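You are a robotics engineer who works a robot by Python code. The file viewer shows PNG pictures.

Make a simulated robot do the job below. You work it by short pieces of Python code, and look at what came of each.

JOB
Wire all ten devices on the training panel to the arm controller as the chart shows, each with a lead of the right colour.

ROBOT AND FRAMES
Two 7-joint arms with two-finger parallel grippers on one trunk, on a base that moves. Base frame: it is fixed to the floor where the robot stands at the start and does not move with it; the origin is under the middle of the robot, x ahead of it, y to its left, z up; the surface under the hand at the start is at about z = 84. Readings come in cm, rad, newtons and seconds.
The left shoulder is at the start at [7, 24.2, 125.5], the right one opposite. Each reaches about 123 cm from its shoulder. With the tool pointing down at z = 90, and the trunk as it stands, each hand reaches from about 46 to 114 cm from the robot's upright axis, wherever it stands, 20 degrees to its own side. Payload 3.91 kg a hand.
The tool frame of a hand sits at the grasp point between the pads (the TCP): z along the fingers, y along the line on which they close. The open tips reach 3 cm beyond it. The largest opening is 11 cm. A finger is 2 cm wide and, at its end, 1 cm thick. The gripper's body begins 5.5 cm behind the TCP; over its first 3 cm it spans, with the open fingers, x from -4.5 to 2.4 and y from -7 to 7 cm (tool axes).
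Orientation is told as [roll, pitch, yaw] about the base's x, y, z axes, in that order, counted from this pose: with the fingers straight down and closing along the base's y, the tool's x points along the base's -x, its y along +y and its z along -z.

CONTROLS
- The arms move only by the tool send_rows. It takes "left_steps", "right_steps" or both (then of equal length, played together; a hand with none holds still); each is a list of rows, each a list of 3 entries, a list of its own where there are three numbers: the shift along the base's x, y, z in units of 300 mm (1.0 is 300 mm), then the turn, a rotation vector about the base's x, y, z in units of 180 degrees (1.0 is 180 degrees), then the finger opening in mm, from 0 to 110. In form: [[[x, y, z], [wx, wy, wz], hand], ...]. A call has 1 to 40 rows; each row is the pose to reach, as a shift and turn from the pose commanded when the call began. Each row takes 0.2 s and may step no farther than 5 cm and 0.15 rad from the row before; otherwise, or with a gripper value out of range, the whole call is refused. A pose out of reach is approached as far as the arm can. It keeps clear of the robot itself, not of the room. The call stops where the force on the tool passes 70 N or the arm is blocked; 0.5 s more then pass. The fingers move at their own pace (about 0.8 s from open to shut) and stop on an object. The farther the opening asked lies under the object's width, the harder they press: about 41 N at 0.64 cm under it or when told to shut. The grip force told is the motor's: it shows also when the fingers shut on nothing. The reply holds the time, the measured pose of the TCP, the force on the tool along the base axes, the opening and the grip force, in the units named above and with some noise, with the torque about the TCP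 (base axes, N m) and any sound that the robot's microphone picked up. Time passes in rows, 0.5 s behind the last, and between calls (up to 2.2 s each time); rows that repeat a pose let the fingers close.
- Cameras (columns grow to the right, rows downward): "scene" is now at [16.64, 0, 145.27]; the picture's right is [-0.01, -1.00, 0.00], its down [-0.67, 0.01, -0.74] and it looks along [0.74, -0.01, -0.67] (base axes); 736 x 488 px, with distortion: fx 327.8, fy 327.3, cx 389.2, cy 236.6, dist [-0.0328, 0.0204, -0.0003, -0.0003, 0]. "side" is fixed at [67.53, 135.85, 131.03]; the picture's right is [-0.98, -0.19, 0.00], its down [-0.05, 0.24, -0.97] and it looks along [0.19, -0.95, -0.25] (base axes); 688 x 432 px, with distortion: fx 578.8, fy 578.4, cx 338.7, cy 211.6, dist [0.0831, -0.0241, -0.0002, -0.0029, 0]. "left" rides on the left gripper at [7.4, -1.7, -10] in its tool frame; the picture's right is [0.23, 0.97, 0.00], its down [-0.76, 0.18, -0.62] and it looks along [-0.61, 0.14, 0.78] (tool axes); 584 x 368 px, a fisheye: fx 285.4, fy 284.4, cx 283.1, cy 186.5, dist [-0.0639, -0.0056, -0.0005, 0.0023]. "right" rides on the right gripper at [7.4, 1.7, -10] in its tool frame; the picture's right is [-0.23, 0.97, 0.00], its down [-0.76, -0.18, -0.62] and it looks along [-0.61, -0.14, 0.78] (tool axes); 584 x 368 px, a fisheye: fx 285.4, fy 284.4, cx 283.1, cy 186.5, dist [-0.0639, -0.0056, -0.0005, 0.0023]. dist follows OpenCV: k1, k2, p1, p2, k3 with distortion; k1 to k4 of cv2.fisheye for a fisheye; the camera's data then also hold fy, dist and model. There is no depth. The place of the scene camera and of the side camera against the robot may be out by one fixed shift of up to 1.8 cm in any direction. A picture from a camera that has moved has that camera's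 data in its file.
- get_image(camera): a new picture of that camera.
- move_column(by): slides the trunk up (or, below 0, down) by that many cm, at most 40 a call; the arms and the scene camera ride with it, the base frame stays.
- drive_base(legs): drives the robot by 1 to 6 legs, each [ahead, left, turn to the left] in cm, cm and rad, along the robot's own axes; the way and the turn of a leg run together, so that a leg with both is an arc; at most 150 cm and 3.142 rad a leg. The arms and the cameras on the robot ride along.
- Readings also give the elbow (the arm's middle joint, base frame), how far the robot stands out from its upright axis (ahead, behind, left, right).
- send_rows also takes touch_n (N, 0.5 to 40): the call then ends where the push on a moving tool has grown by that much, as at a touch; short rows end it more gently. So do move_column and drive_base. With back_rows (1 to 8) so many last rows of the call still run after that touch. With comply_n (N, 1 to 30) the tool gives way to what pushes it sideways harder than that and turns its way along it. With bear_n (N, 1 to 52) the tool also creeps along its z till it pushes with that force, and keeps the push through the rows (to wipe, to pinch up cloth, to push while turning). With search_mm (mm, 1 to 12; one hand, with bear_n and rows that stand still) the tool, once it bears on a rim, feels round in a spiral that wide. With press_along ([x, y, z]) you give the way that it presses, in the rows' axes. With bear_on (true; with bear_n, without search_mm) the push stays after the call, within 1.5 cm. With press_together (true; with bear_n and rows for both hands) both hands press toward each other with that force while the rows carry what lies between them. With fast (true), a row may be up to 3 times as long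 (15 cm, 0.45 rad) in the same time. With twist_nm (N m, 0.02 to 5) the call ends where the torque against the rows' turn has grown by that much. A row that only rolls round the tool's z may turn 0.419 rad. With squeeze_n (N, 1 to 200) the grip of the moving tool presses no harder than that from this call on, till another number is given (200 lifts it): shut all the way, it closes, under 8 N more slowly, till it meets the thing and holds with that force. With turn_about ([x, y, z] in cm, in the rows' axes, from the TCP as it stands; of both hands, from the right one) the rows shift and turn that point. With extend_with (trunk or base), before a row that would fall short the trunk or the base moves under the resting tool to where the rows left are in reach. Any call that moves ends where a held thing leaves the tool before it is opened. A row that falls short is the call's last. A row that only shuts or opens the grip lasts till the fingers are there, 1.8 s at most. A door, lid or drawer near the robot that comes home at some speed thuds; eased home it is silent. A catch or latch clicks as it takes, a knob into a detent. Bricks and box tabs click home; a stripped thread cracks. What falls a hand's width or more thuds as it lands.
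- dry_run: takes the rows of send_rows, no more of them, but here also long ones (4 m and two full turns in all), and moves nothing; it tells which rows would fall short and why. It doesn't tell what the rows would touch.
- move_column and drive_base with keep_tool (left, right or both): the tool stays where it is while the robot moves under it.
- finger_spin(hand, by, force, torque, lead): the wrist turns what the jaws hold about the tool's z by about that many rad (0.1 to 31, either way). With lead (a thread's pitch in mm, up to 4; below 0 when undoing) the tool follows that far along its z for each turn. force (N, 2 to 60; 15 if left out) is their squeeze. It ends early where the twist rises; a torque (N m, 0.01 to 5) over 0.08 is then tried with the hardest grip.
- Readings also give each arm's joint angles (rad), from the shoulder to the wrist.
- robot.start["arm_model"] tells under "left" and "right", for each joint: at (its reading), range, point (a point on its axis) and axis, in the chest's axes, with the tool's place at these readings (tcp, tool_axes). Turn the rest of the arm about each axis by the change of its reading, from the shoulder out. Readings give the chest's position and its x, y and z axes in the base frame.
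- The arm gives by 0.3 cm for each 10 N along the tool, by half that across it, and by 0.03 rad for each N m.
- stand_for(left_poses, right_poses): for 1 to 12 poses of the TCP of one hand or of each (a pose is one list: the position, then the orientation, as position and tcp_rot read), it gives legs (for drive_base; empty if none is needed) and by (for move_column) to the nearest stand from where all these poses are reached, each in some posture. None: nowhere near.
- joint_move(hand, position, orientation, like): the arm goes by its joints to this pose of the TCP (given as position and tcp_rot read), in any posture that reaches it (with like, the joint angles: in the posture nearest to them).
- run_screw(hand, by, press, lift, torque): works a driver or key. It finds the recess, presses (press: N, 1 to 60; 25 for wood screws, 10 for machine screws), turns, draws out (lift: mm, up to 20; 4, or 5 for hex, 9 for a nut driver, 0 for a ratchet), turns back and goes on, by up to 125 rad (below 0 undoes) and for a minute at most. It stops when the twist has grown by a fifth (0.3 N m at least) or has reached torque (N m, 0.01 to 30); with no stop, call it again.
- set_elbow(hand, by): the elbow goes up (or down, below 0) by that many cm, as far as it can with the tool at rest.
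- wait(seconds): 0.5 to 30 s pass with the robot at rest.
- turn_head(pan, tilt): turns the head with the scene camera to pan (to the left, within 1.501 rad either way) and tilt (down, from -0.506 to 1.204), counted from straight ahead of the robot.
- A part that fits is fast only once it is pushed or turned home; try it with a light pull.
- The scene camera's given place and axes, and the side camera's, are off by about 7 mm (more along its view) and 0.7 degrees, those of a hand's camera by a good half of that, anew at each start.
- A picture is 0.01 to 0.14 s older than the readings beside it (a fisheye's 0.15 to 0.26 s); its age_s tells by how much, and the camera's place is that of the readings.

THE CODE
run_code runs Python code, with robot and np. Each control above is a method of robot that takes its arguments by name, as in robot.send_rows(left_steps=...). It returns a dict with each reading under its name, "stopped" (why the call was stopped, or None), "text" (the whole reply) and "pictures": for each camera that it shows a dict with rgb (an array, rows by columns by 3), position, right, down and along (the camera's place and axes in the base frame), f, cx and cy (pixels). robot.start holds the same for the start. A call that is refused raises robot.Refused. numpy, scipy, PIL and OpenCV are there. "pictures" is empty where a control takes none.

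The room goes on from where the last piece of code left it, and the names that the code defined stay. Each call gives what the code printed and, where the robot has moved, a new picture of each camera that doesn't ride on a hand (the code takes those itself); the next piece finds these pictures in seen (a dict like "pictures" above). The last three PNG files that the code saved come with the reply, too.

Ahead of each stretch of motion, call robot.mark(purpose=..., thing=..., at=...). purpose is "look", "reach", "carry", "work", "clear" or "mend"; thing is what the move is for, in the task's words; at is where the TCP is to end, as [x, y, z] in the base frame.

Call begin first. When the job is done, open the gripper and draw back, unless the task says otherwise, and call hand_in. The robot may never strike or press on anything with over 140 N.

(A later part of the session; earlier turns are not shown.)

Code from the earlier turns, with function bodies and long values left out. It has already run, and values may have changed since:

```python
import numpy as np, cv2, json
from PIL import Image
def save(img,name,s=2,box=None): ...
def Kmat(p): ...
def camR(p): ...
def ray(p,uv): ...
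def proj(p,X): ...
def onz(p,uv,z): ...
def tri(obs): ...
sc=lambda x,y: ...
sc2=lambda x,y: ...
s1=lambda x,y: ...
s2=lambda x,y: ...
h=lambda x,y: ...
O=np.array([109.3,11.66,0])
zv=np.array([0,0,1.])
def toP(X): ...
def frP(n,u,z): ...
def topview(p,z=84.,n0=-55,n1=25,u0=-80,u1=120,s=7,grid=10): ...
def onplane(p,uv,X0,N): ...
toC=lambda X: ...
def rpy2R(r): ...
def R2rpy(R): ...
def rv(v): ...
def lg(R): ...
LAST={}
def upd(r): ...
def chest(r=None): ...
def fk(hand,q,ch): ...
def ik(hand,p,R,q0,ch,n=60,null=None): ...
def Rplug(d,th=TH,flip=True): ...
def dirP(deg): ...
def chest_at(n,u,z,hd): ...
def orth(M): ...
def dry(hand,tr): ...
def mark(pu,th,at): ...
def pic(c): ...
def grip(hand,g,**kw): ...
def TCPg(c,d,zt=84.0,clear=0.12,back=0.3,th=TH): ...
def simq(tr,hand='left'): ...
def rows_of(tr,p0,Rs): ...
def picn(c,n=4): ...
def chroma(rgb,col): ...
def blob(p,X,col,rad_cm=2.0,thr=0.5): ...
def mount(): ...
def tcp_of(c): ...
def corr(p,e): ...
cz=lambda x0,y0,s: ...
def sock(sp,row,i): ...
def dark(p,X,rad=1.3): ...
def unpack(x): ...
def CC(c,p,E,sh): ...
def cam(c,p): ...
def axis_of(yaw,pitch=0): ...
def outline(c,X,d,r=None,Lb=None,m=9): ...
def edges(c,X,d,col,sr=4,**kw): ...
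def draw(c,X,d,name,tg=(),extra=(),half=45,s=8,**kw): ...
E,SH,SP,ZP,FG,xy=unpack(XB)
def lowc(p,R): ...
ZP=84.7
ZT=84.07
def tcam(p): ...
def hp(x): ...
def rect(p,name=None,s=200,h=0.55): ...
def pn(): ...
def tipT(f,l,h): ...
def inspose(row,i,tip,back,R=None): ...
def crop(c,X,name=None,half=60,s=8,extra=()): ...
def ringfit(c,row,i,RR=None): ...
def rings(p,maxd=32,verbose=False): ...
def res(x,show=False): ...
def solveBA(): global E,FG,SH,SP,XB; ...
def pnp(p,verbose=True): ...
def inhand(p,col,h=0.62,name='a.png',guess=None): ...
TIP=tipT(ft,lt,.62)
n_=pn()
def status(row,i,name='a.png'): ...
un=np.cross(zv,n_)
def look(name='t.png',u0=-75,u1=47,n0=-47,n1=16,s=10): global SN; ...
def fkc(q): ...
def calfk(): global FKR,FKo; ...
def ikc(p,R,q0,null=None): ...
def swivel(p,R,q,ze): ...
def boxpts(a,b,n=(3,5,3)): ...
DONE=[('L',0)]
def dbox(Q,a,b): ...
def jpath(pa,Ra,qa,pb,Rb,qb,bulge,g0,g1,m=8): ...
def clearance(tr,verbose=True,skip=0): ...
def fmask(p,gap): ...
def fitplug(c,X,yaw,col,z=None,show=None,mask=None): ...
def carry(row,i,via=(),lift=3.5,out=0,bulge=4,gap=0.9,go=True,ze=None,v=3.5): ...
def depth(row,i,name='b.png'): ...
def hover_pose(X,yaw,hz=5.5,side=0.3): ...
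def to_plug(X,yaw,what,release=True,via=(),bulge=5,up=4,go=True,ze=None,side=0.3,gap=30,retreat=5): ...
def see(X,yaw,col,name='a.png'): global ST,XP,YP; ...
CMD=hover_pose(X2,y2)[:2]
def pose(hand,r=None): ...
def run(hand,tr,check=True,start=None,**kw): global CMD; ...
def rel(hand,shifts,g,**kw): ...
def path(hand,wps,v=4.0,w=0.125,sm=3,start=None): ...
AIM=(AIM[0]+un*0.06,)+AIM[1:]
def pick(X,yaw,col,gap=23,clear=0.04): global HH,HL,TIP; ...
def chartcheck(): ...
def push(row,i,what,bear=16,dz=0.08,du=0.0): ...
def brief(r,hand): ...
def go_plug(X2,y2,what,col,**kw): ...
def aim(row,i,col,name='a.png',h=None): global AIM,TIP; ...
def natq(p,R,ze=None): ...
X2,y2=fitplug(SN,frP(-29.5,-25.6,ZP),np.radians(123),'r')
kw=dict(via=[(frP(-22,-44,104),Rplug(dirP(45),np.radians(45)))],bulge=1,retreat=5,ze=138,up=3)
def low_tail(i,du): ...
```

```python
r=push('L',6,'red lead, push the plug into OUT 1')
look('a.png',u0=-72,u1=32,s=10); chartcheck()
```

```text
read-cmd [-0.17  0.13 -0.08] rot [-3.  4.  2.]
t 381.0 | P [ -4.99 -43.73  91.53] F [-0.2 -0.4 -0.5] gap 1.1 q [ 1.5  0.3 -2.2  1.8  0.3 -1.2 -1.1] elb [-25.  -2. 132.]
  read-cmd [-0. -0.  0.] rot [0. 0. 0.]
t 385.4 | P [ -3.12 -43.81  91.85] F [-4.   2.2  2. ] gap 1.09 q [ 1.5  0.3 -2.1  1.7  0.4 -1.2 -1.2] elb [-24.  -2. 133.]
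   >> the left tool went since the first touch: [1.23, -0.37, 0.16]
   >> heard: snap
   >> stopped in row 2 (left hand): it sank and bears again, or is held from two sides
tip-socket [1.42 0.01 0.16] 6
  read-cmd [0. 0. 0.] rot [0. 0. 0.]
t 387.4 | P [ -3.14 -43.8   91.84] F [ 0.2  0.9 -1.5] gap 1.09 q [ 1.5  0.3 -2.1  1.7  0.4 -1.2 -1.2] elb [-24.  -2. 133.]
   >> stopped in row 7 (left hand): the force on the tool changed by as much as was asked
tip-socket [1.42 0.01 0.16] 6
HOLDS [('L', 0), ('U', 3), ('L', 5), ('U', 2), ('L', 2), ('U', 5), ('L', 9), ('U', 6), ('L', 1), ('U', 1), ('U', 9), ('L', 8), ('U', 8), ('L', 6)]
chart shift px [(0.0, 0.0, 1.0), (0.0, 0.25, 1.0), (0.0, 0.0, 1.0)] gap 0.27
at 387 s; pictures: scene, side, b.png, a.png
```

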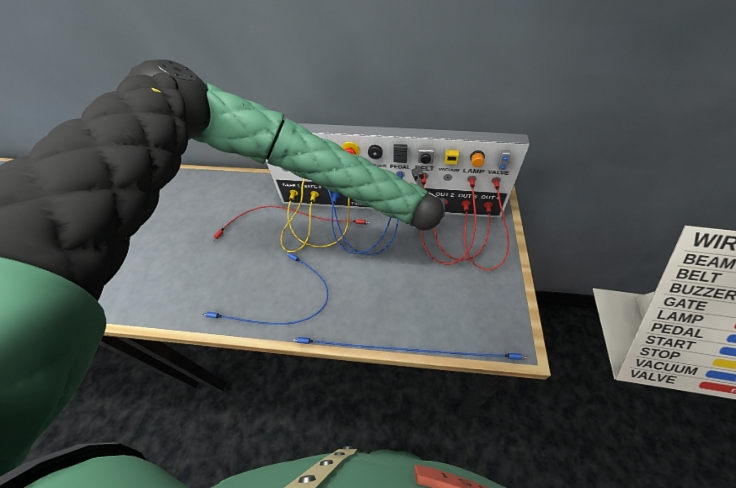

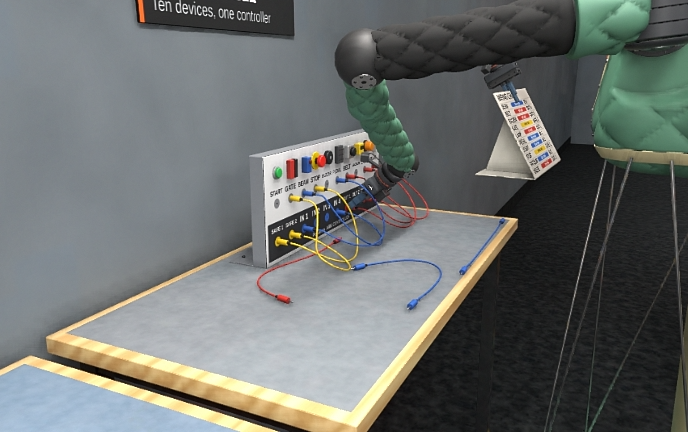

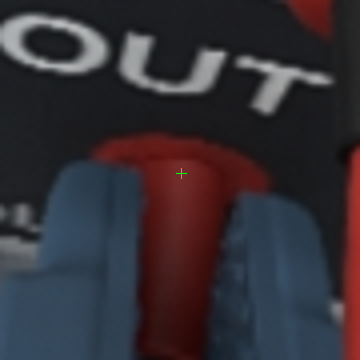

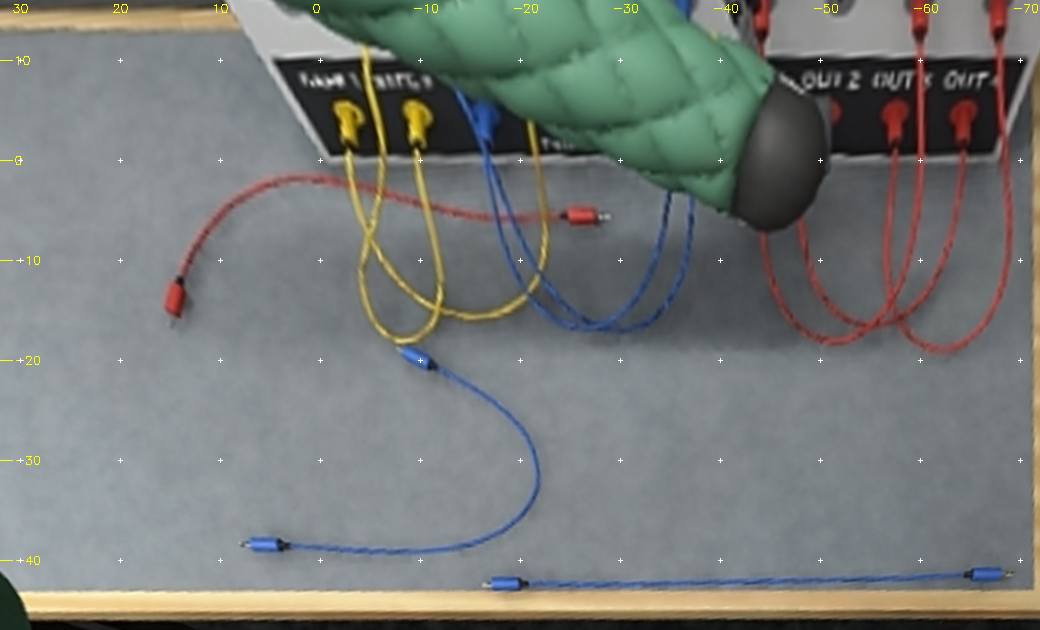

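```python
import inspect
look('a.png')
print(DONE)
print(toP(pose('left')[0]), toP(pose('right')[0]))
```

```text
[('L', 0), ('U', 3), ('L', 5), ('U', 2), ('L', 2), ('U', 5), ('L', 9), ('U', 6), ('L', 1), ('U', 1), ('U', 9), ('L', 8), ('U', 8), ('L', 6)]
[ -3.14 -43.8   91.84] [ -34.99 -101.93  120.23]
at 387 s; pictures: a.png
```

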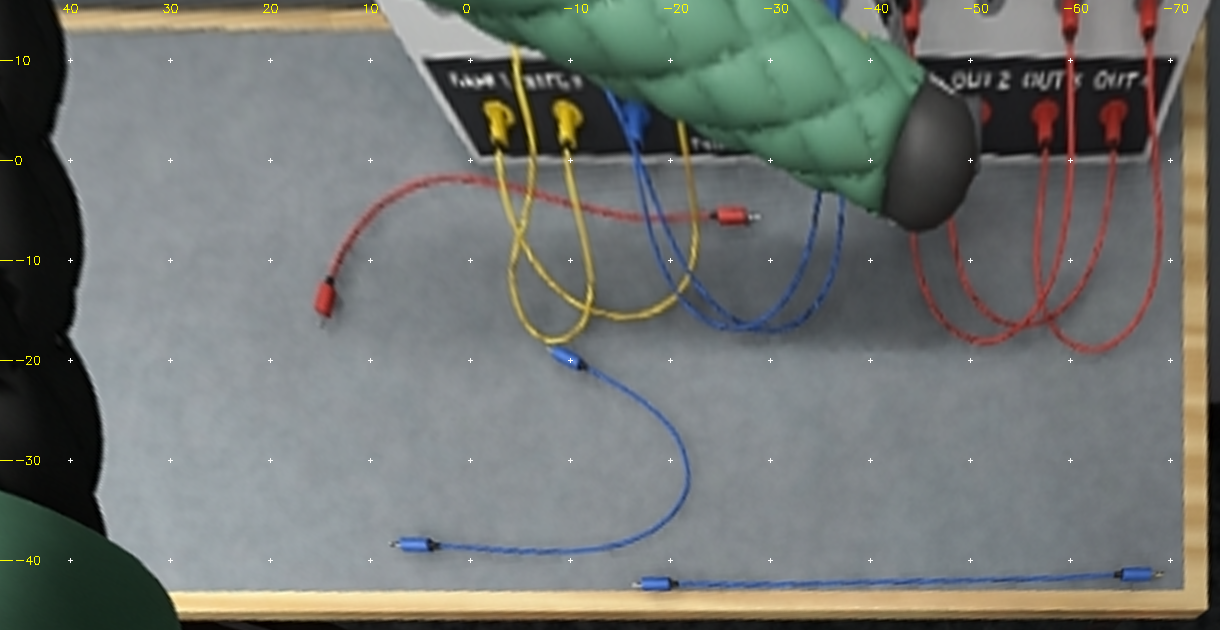

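```python
X2,y2=fitplug(SN,frP(-19.7,-9.6,ZP),np.radians(60),'b')
tr=to_plug(X2,y2,None,go=False,via=[(frP(-20,-40,101),Rplug(dirP(5)))],bulge=1,retreat=7,ze=136,up=3)
for p,R,g in tr[::2]: print(toP(p).round(1), g)
```

```text
plug [-19.69  -9.66  84.7 ] yaw 58.3 r 0.600 L 2.59 n 31 med 0.24
clear {}
21 qb [ 1.52  0.76 -2.24  2.14  0.65 -1.76 -0.51] every row is in reach
NOT RUN
[ -3.4 -43.8  92. ] 28.0
[ -5.3 -43.8  93.3] 28.0
[ -8.8 -43.7  95.6] 28.080357142857142
[-13.8 -42.3  98.2] 28.776785714285715
[-18.7 -38.9 100. ] 29.12178571428571
[-20.2 -32.4  99.3] 28.659999999999997
[-20.5 -25.1  97.7] 28.999999999999996
[-20.8 -18.   96.4] 29.5
[-21.  -12.7  94.7] 29.890714285714285
[-21.  -11.3  92.8] 30.0
[-21.  -11.3  92.3] 30.0
at 387 s; pictures: scene, side
```

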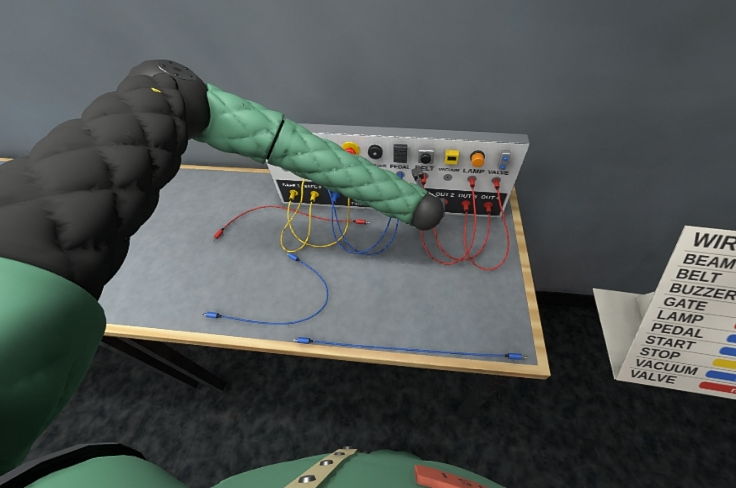

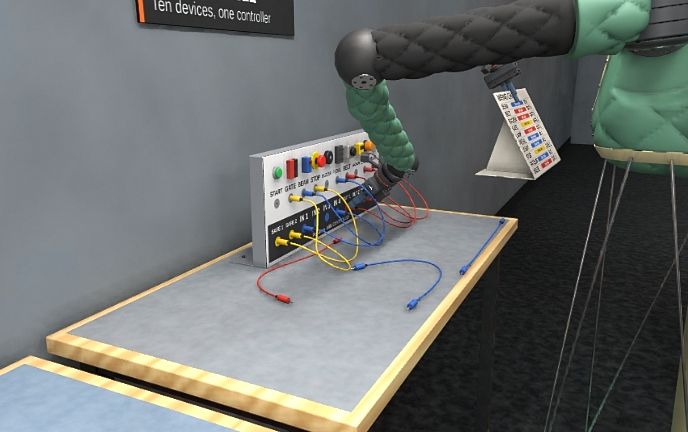

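```python
go_plug(X2,y2,('red plug in OUT 1','blue lead for START and IN 2'),'b',via=[(frP(-21,-42,101.5),Rplug(dirP(3)))],bulge=1,retreat=7,ze=136,up=3)
```

```text
clear {}
21 qb [ 1.52  0.76 -2.24  2.14  0.65 -1.76 -0.51] every row is in reach
NOT RUN
clear {}
21 qb [ 1.52  0.76 -2.24  2.14  0.65 -1.76 -0.51] every row is in reach
t 388.2 | P [ -3.15 -43.85  91.88] F [-0.7  1.3  0.6] gap 2.78 q [ 1.5  0.3 -2.1  1.7  0.4 -1.2 -1.2] elb [-24.  -2. 132.]
  read-cmd [-0.06 -0.05  0.01] rot [-4.  3. -2.]
t 392.7 | P [-21.08 -11.3   92.32] F [-0.5 -0.   0. ] gap 3.03 q [ 1.4  0.8 -2.1  2.1  0.5 -1.8 -0.6] elb [-37.  19. 130.]
pnp ['L0', 'L1', 'L2', 'L3'] res 0.10 px dp [-0.04  0.01  0.06] dR [ 0.26 -0.31 -1.04]
plug [-19.69  -9.65  84.7 ] yaw 62.0 r 0.600 L 2.59 n 31 med 0.03
at 393 s; pictures: scene, side, a.png
```

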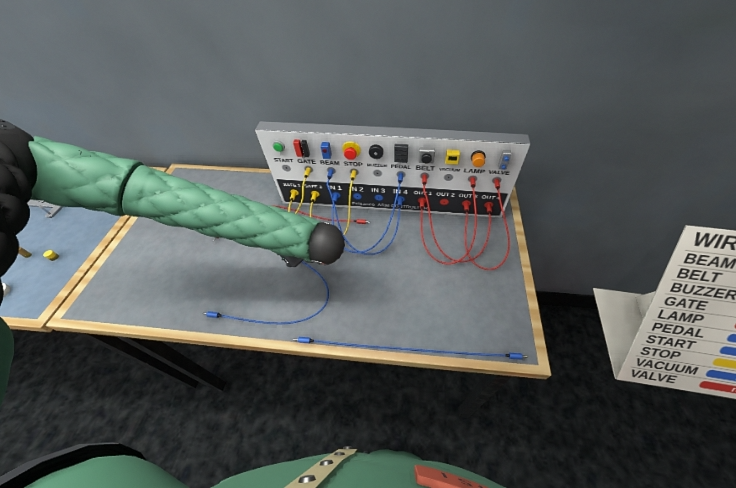

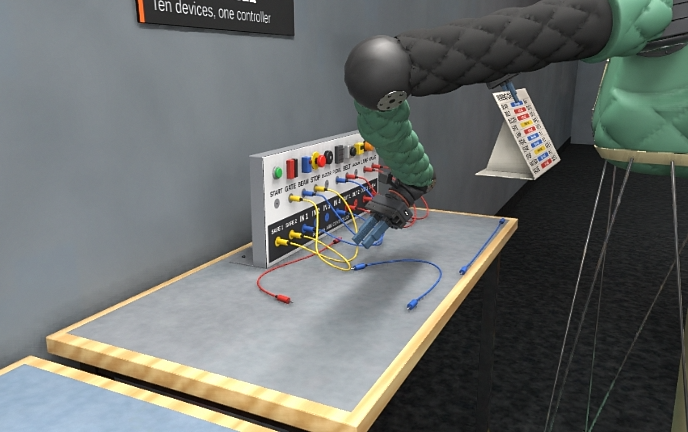

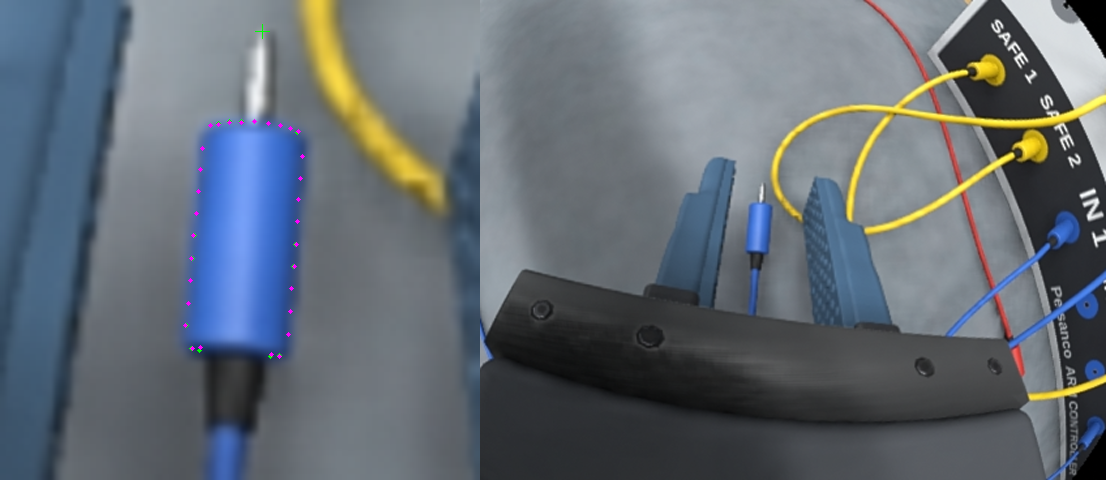

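```python
p=picn('left',4); pp,Rp,c2,RG=pnp(p)
a=topview(SN,z=ZP,u0=-16,u1=0,n0=-25,n1=-10,s=36); b=topview(c2,z=ZP,u0=-16,u1=0,n0=-25,n1=-10,s=36)
Image.fromarray(np.hstack([a,b])).save('a.png')
```

```text
pnp ['L0', 'L1', 'L2', 'L3'] res 0.10 px dp [-0.04  0.01  0.06] dR [ 0.28 -0.31 -1.05]
at 393 s; pictures: a.png
```

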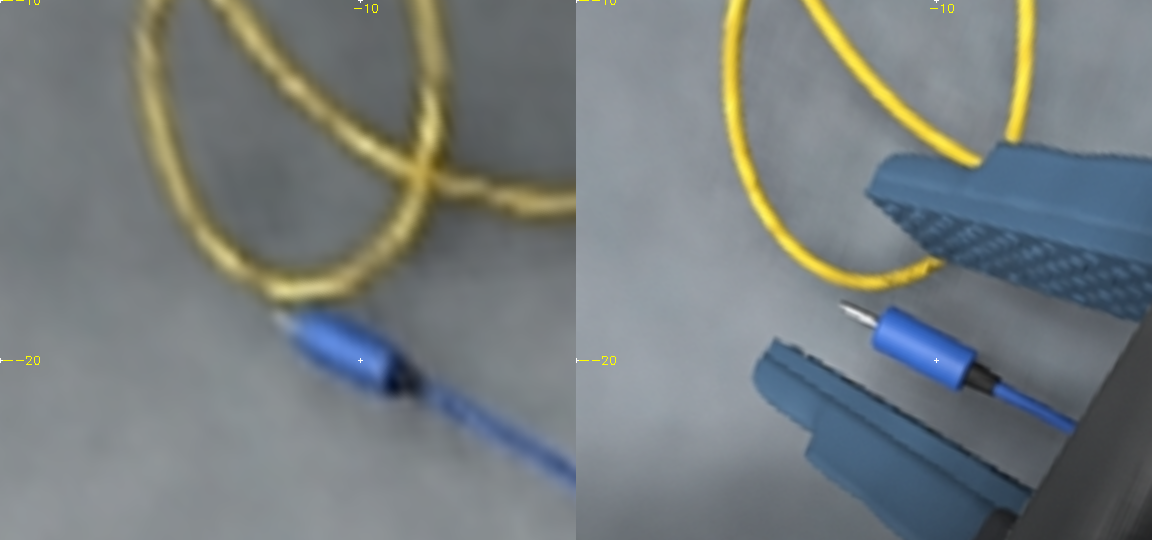

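```python
if pick((XP+X2)/2,(YP*2+y2)/3,'b',gap=21):
    p,R=pose('left')
    wps=[(p+zv*1.2,R,0,1.2),(p+zv*3.5-n_*1.0-un*1.0,R,0,2),(frP(-22,-19,92.5),Rplug(dirP(30)),0)]+low_tail(3,-2.5)
    tr=path('left',wps,sm=2.5,v=3.5); clearance(tr); print(len(tr),dry('left',tr))
    for p_,R_,g in tr[::2]: print(toP(p_).round(1))
```

```text
clear {'body-table': (2.8, 5), 'fing-table': (0.0, 5)}
  read-cmd [-0.11  0.1   0.01] rot [-6.  4. -2.]
t 394.7 | P [-20.77 -11.36  86.78] F [ 0.1  0.  -0.2] gap 1.18 q [ 1.3  0.8 -2.1  2.   0.5 -1.8 -0.5] elb [-36.  17. 127.]
corner z 84.12 84.07 h 0.6
front arc 1.96 width 1.17 l0 0.05 yaw 0.8 -> tip f 3.21 l 0.07
clear {'body-table': (3.0, 0), 'fing-panel': (2.6, 22), 'fing-table': (0.2, 0)}
23 every row is in reach
[-20.7 -11.5  86.9]
[-21.  -11.9  88.5]
[-21.6 -13.7  90.5]
[-21.9 -16.6  91.7]
[-21.4 -19.9  92.3]
[-20.  -23.6  92.4]
[-17.7 -26.5  92.2]
[-13.8 -27.1  91.9]
[-10.  -26.7  91.6]
[ -7.5 -25.3  91.5]
[ -6.  -24.6  91.5]
[ -5.6 -24.6  91.5]
at 395 s; pictures: scene, side
```

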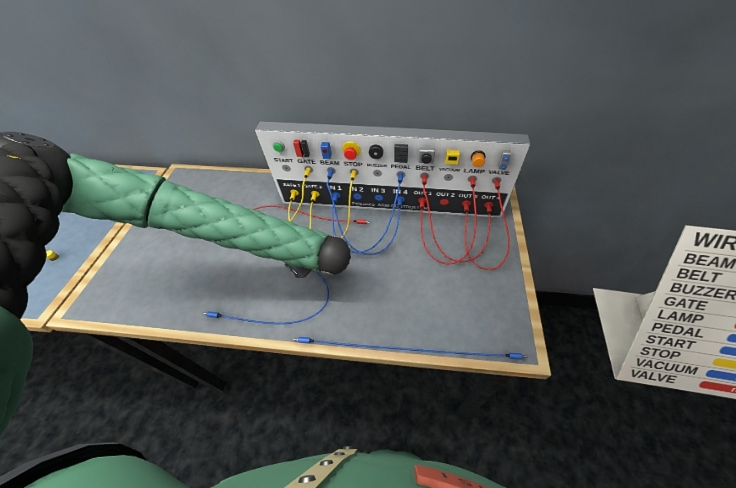

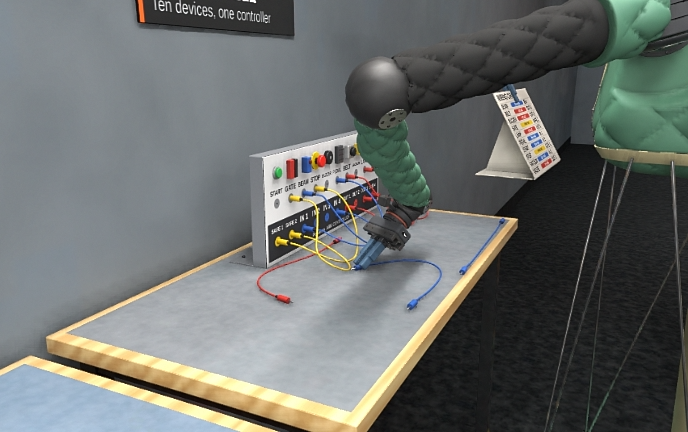

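```python
p,R=pose('left')
lt=low_tail(3,-2.8)
wps=[(p+zv*1.2,R,0,1.2),(p+zv*3.5-n_*1.2-un*1.2,R,0,2),(frP(-23.5,-20,93),Rplug(dirP(28)),0),(frP(-22,-27.5,93.5),Rplug(dirP(3)),0)]+lt[1:]
tr=path('left',wps,sm=2.5,v=3.5); clearance(tr); print(len(tr))
mark('carry','blue plug to IN 2',tr[-1][0])
if run('left',tr): aim('L',3,'b')
```

```text
clear {'body-table': (3.0, 0), 'fing-panel': (2.6, 23), 'fing-table': (0.2, 0)}
25
  read-cmd [-0.09 -0.1   0.02] rot [-2.  9. -2.]
t 400.0 | P [ -5.64 -24.72  91.53] F [-0.2 -1.3  0.1] gap 1.17 q [ 1.5  0.7 -2.2  1.9  0.2 -1.1 -1.2] elb [-33.  15. 133.]
pnp ['U4', 'L0', 'L1', 'L2', 'L3', 'L4', 'L5', 'L6', 'L7'] res 0.11 px dp [-0.04 -0.17  0.04] dR [0.28 1.13 0.83]
front arc 1.99 width 0.85 l0 0.18 yaw 8.0 -> tip f 3.24 l 0.40
tip-socket pnp [-1.14  0.34  0.09] cmd [-0.87  0.33  0.07] read [-0.97  0.21  0.05]
at 400 s; pictures: scene, side, a.png
```

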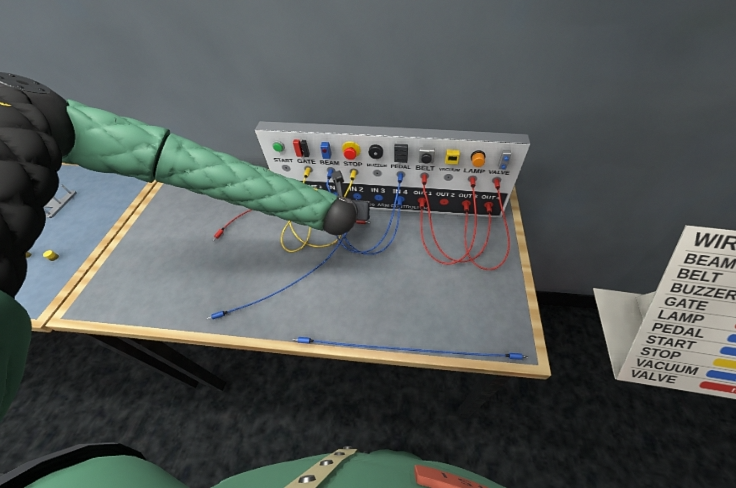

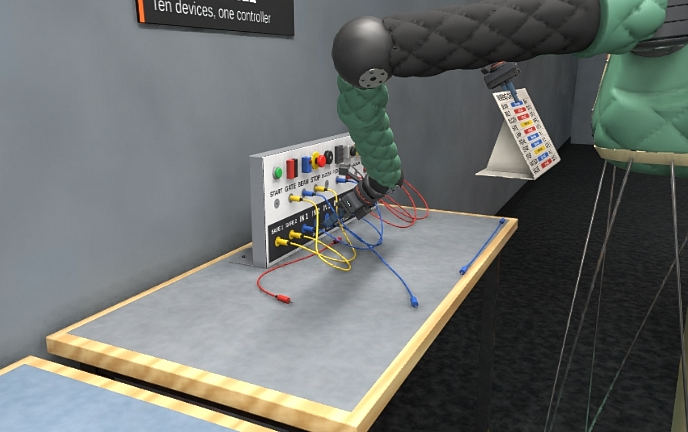

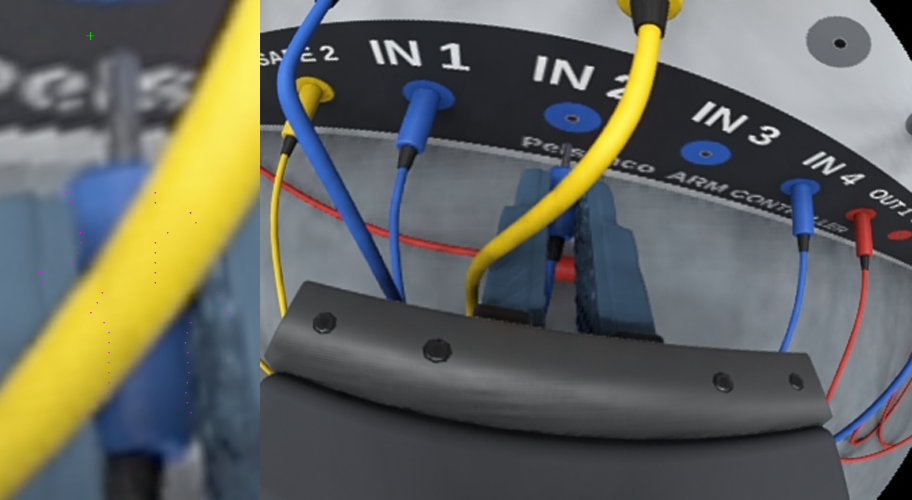

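```python
TIP=tipT(3.21,0.07,HH)
def reaim(row,i):
    global AIM
    _,pp,Rp,p=AIM; S=sock(SP,row,i)
    e=pp+Rp@TIP-S; ec=CMD[0]+CMD[1]@TIP-S; er=pose('left',LAST)[0]+pose('left',LAST)[1]@TIP-S
    print('tip-socket pnp',toP(O+e),'cmd',toP(O+ec),'read',toP(O+er)); AIM=(.45*e+.25*er+.3*ec,pp,Rp,p)
reaim('L',3)
r=push('L',3,'blue plug into IN 2')
```

```text
tip-socket pnp [-1.17  0.01  0.09] cmd [-0.9   0.    0.07] read [-1.   -0.12  0.06]
  read-cmd [-0.09 -0.07  0.08] rot [-1.  8. -3.]
t 400.8 | P [ -4.95 -24.66  91.59] F [ 0.4  0.1 -0.5] gap 1.17 q [ 1.5  0.7 -2.2  1.9  0.2 -1.  -1.2] elb [-33.  15. 133.]
  read-cmd [0. 0. 0.] rot [0. 0. 0.]
t 406.7 | P [ -3.12 -24.46  91.69] F [-3.5  0.5  1.1] gap 1.17 q [ 1.5  0.7 -2.2  1.9  0.2 -1.  -1.2] elb [-32.  14. 134.]
   >> the left tool went since the first touch: [1.43, -0.25, 0.26]
   >> heard: snap
   >> stopped in row 2 (left hand): it sank and bears again, or is held from two sides
tip-socket [1.43 0.09 0.08] 6
  read-cmd [0. 0. 0.] rot [0. 0. 0.]
t 408.4 | P [ -3.12 -24.46  91.7 ] F [-0.5 -0.1 -1.6] gap 1.17 q [ 1.5  0.7 -2.2  1.9  0.3 -1.  -1.2] elb [-32.  14. 134.]
   >> stopped in row 6 (left hand): the force on the tool changed by as much as was asked
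tip-socket [1.43 0.1  0.09] 6
HOLDS [('L', 0), ('U', 3), ('L', 5), ('U', 2), ('L', 2), ('U', 5), ('L', 9), ('U', 6), ('L', 1), ('U', 1), ('U', 9), ('L', 8), ('U', 8), ('L', 6), ('L', 3)]
at 408 s; pictures: scene, side, b.png
```

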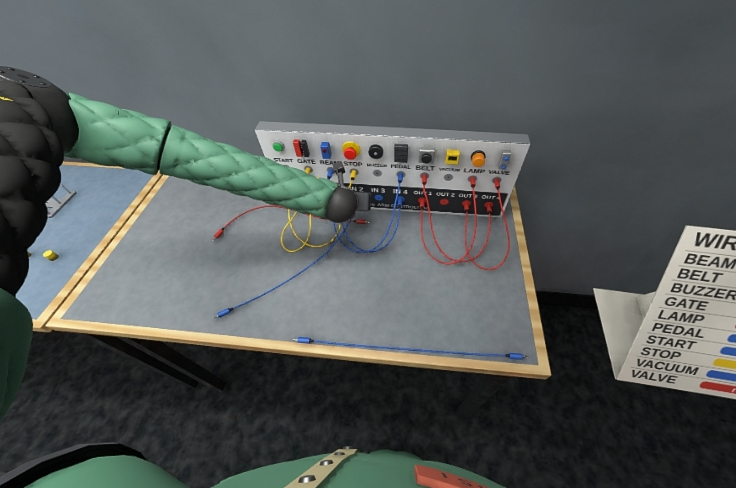

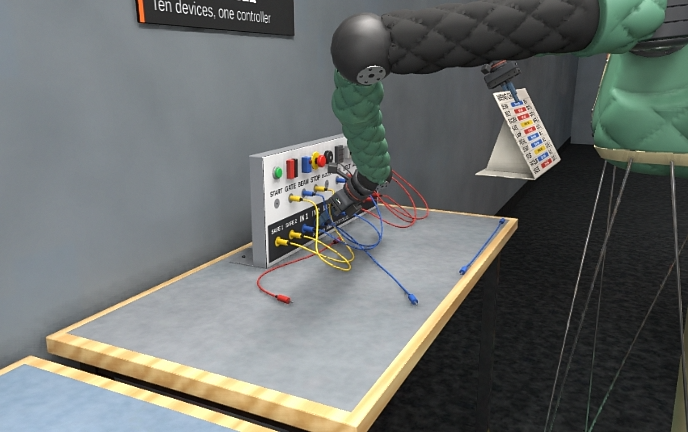

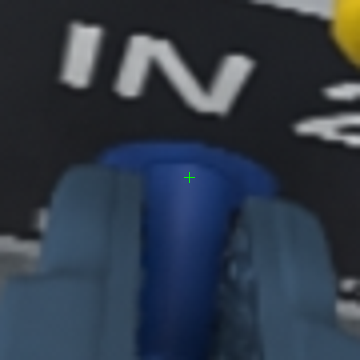

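```python
look('a.png',u0=-50,u1=25,s=14)
```

```text
at 408 s; pictures: a.png
```

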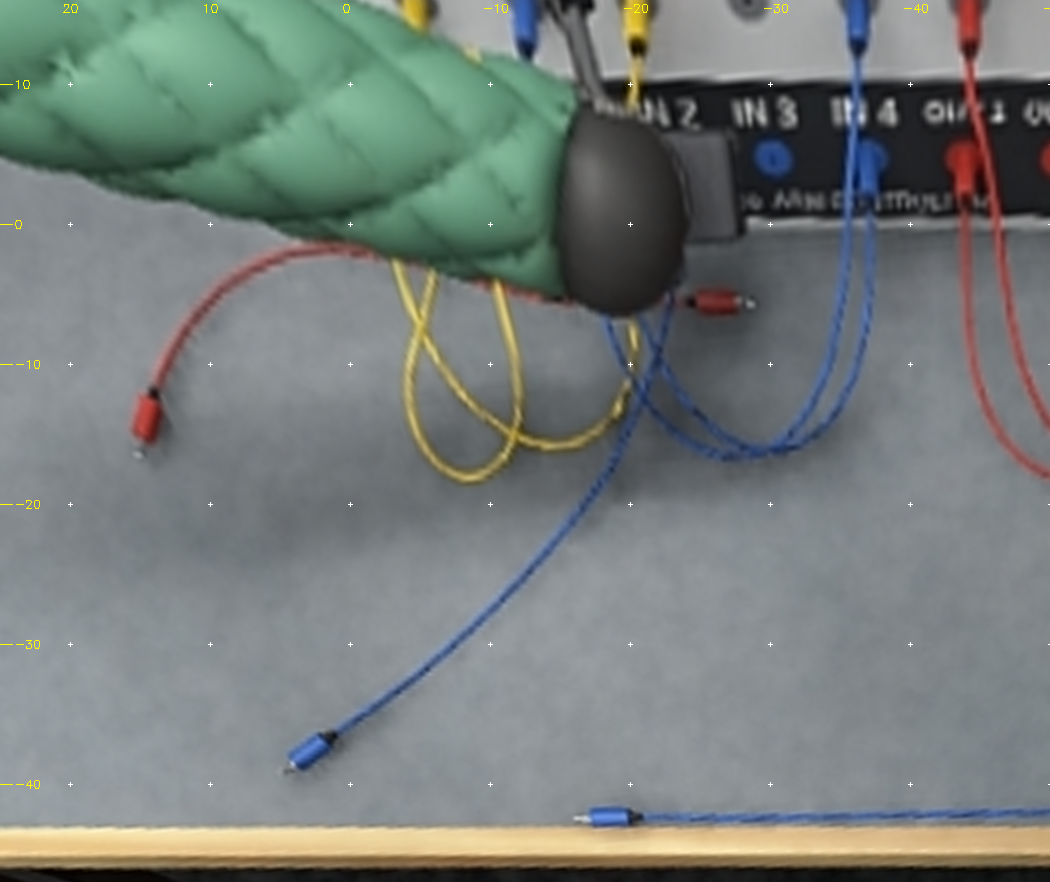

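```python
X2,y2=fitplug(SN,frP(-37.7,3,ZP),np.radians(125),'b')
for ze in (132,136):
    tr=to_plug(X2,y2,None,go=False,via=[(frP(-20,-24.5,100),Rplug(dirP(8))),(frP(-30,-10,99),Rplug(dirP(70)))],bulge=0,retreat=7,ze=ze,up=2)
for p,R,g in tr[::2]: print(toP(p).round(1), g)
g,Rg=TCPg(X2,axis_of(y2),ZT,.04,.4); print(dry('left',tr+[(g,Rg,23)]))
```

```text
plug [-37.61   2.95  84.7 ] yaw 125.1 r 0.600 L 2.60 n 31 med 0.04
clear {}
29 qb [ 1.34  1.07 -2.02  2.12  1.28 -1.94  0.22] every row is in reach
NOT RUN
clear {}
29 qb [ 1.51  1.02 -2.23  2.12  1.34 -1.84  0.25] every row is in reach
NOT RUN
[ -3.4 -24.5  91.9] 28.0
[ -5.3 -24.4  93.2] 28.0
[ -8.7 -24.4  95.5] 28.080357142857142
[-13.7 -24.4  97.7] 28.776785714285715
[-18.9 -23.7  99.3] 29.160714285714285
[-21.6 -21.1  99.1] 28.63095238095238
[-23.5 -17.8  98.5] 28.835768398268396
[-25.8 -14.7  98.3] 29.273538961038962
[-28.4 -11.6  98.6] 29.642532467532472
[-30.6  -8.4  98.2] 29.03149350649351
[-32.4  -5.1  97. ] 28.7
[-34.2  -2.2  95.8] 29.2
[-35.7  -0.1  94.8] 29.685714285714287
[-36.6   1.   93.3] 29.964285714285715
[-36.7   1.1  92.3] 30.0
every row is in reach
at 408 s; pictures: scene, side
```

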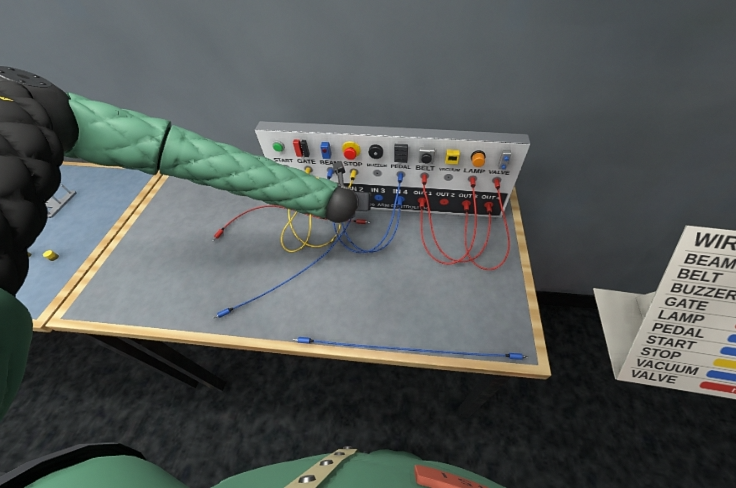

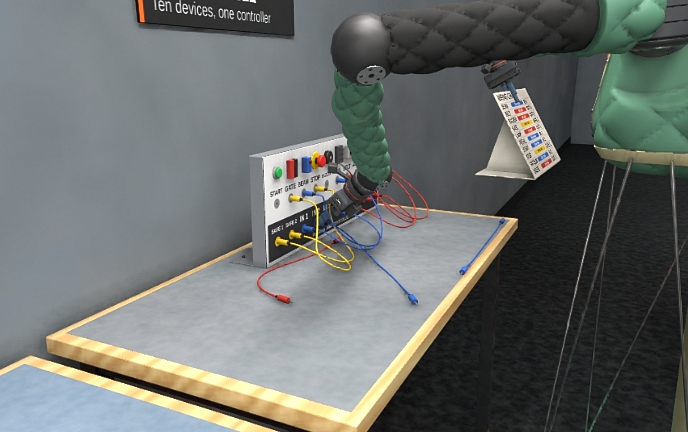

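```python
go_plug(X2,y2,('blue plug in IN 2','other plug of the blue lead, for START'),'b',via=[(frP(-20,-24.5,100),Rplug(dirP(8))),(frP(-30,-10,99),Rplug(dirP(70)))],bulge=0,retreat=7,ze=134,up=2)
```

```text
clear {}
29 qb [ 1.43  1.05 -2.13  2.12  1.31 -1.89  0.24] every row is in reach
NOT RUN
clear {}
29 qb [ 1.43  1.05 -2.13  2.12  1.31 -1.89  0.24] every row is in reach
t 409.0 | P [ -3.21 -24.55  91.89] F [-0.5  0.1 -0.9] gap 2.88 q [ 1.5  0.7 -2.2  1.9  0.3 -1.  -1.2] elb [-32.  14. 134.]
  read-cmd [0.06 0.01 0.12] rot [4. 1. 4.]
t 415.1 | P [-36.62   1.11  92.43] F [-0.   0.4 -0.6] gap 2.97 q [ 1.3  1.  -2.   2.1  1.3 -1.9  0.2] elb [-47.  28. 131.]
pnp [] res nan px dp [0. 0. 0.] dR [ 0. -0.  0.]
plug [-37.61   3.09  84.7 ] yaw 127.0 r 0.600 L 2.57 n 31 med 0.04
at 415 s; pictures: scene, side, a.png
```

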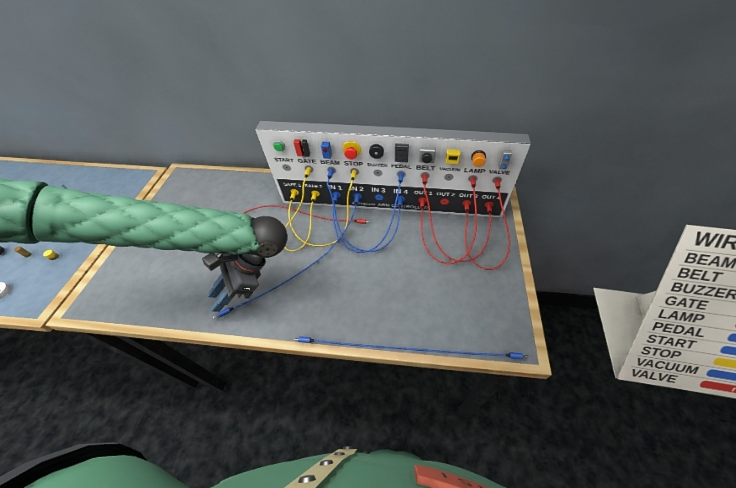

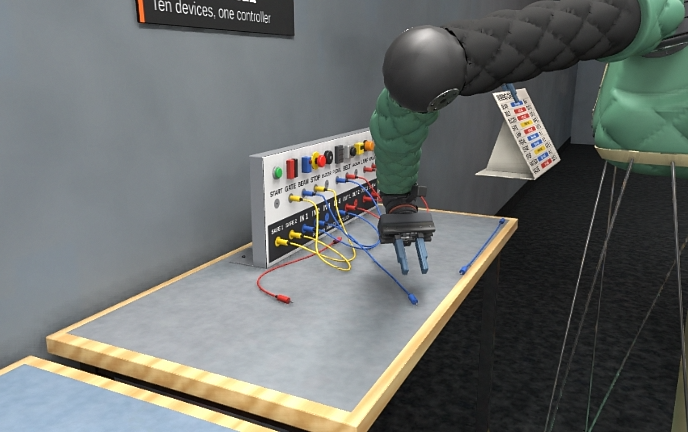

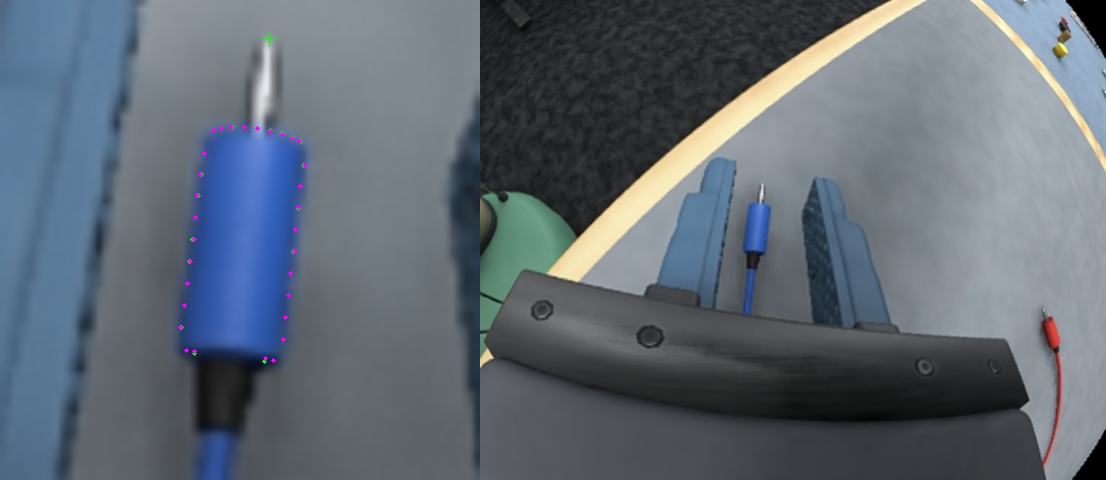

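```python
if pick((XP+X2)/2,(YP+y2)/2,'b'):
    mark('carry','blue plug to START',inspose('U',0,TIP,0.9)[0])
    p,R=pose('left'); pi_,Ri=inspose('U',0,TIP,0.9); pi_=pi_+zv*.05
    wps=[(p+zv*1.2+n_*.2-un*.2,R,0,1.2),(p+zv*3.5+n_*1.2-un*1.0,R,0,2),(frP(-28,0,95),Rplug(dirP(70)),0),(frP(-17,-4,101),Rplug(dirP(15)),0),(pi_-n_*2.5,Ri,0,2.5),(pi_,Ri,0,1.0)]
    tr=path('left',wps,sm=2.5,v=3.5); clearance(tr); print(len(tr))
    if run('left',tr): aim('U',0,'b')
```

```text
clear {'body-table': (2.8, 5), 'fing-table': (-0.0, 5)}
  read-cmd [-0.04  0.12 -0.01] rot [10.  5.  4.]
t 417.2 | P [-36.47   1.44  86.73] F [0.2 0.4 1.1] gap 1.09 q [ 1.3  1.  -2.1  2.   1.2 -1.8  0.2] elb [-46.  26. 128.]
corner z 83.92 84.05 h 0.66
front arc 1.96 width 1.15 l0 -0.05 yaw -2.5 -> tip f 3.21 l -0.12
clear {'body-table': (2.9, 0), 'fing-panel': (2.6, 27), 'fing-dev': (3.4, 27), 'fing-table': (0.1, 0)}
28
  read-cmd [-0.07 -0.08  0.02] rot [-1.  2.  2.]
t 423.1 | P [ -5.64  -5.31 100.93] F [-0.2  1.2  0.2] gap 1.14 q [ 1.6  1.1 -2.1  2.   0.3 -0.8 -1.5] elb [-48.  29. 139.]
pnp ['U0', 'U1', 'U2', 'U3', 'U4', 'L1'] res 0.07 px dp [-0.1  -0.07  0.03] dR [ 0.57  0.92 -0.63]
front arc 1.93 width 1.17 l0 -0.02 yaw 0.4 -> tip f 3.18 l -0.01
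tip-socket pnp [-1.   -0.01 -0.03] cmd [-0.93  0.11  0.05] read [-1.    0.04  0.07]
at 423 s; pictures: scene, side, a.png
```

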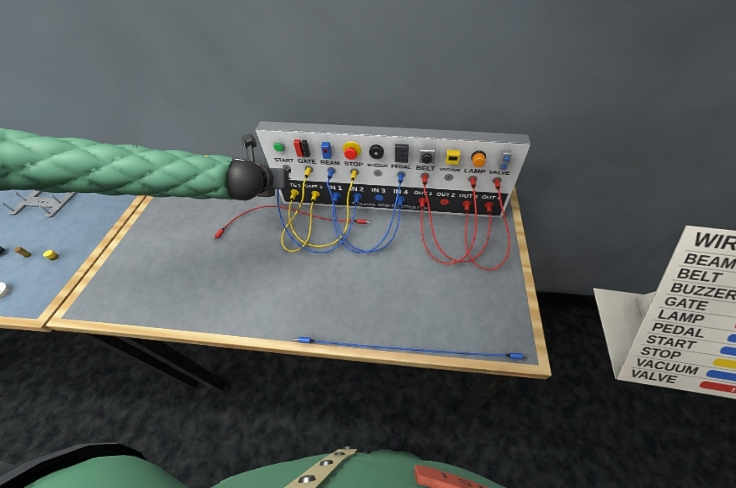

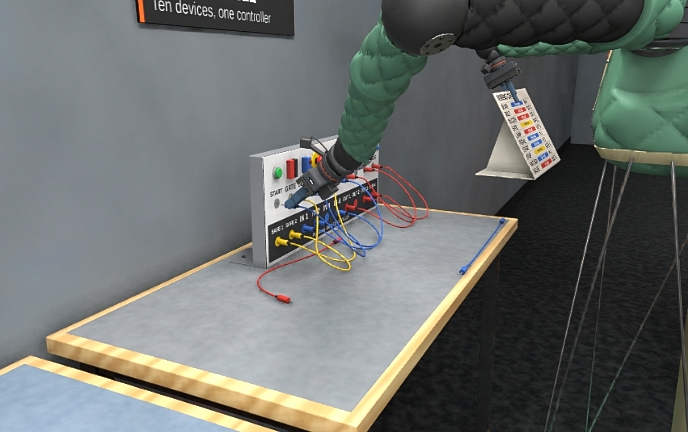

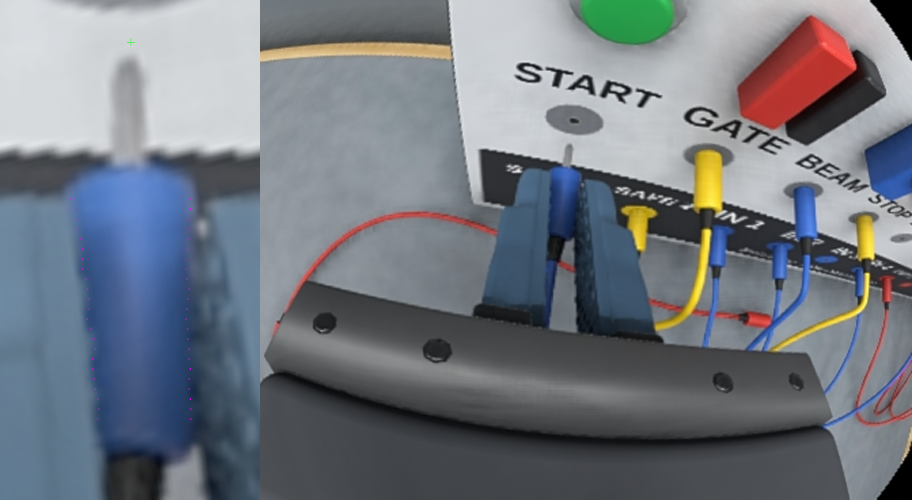

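```python
r=push('U',0,'blue plug into START')
look('a.png')
```

```text
read-cmd [ 0.   -0.04  0.16] rot [0. 1. 6.]
t 423.7 | P [ -4.95  -5.31 101.13] F [ 0.5  0.  -0.1] gap 1.14 q [ 1.6  1.1 -2.1  2.   0.3 -0.8 -1.5] elb [-47.  29. 139.]
  read-cmd [0. 0. 0.] rot [0. 0. 0.]
t 429.3 | P [ -3.14  -5.23 101.26] F [-2.3  0.1  0.4] gap 1.14 q [ 1.6  1.  -2.2  2.   0.4 -0.8 -1.5] elb [-46.  28. 139.]
   >> the left tool went since the first touch: [0.67, -0.14, 0.15]
   >> heard: snap
   >> stopped in row 2 (left hand): it sank and bears again, or is held from two sides
tip-socket [1.39 0.01 0.2 ] 3
  read-cmd [0. 0. 0.] rot [0. 0. 0.]
t 431.0 | P [ -3.15  -5.22 101.26] F [ 0.9 -1.6 -2.9] gap 1.14 q [ 1.6  1.  -2.2  2.   0.4 -0.8 -1.5] elb [-46.  28. 139.]
   >> stopped in row 6 (left hand): the force on the tool changed by as much as was asked
tip-socket [ 1.41 -0.01  0.16] 3
HOLDS [('L', 0), ('U', 3), ('L', 5), ('U', 2), ('L', 2), ('U', 5), ('L', 9), ('U', 6), ('L', 1), ('U', 1), ('U', 9), ('L', 8), ('U', 8), ('L', 6), ('L', 3), ('U', 0)]
at 431 s; pictures: scene, side, b.png, a.png
```

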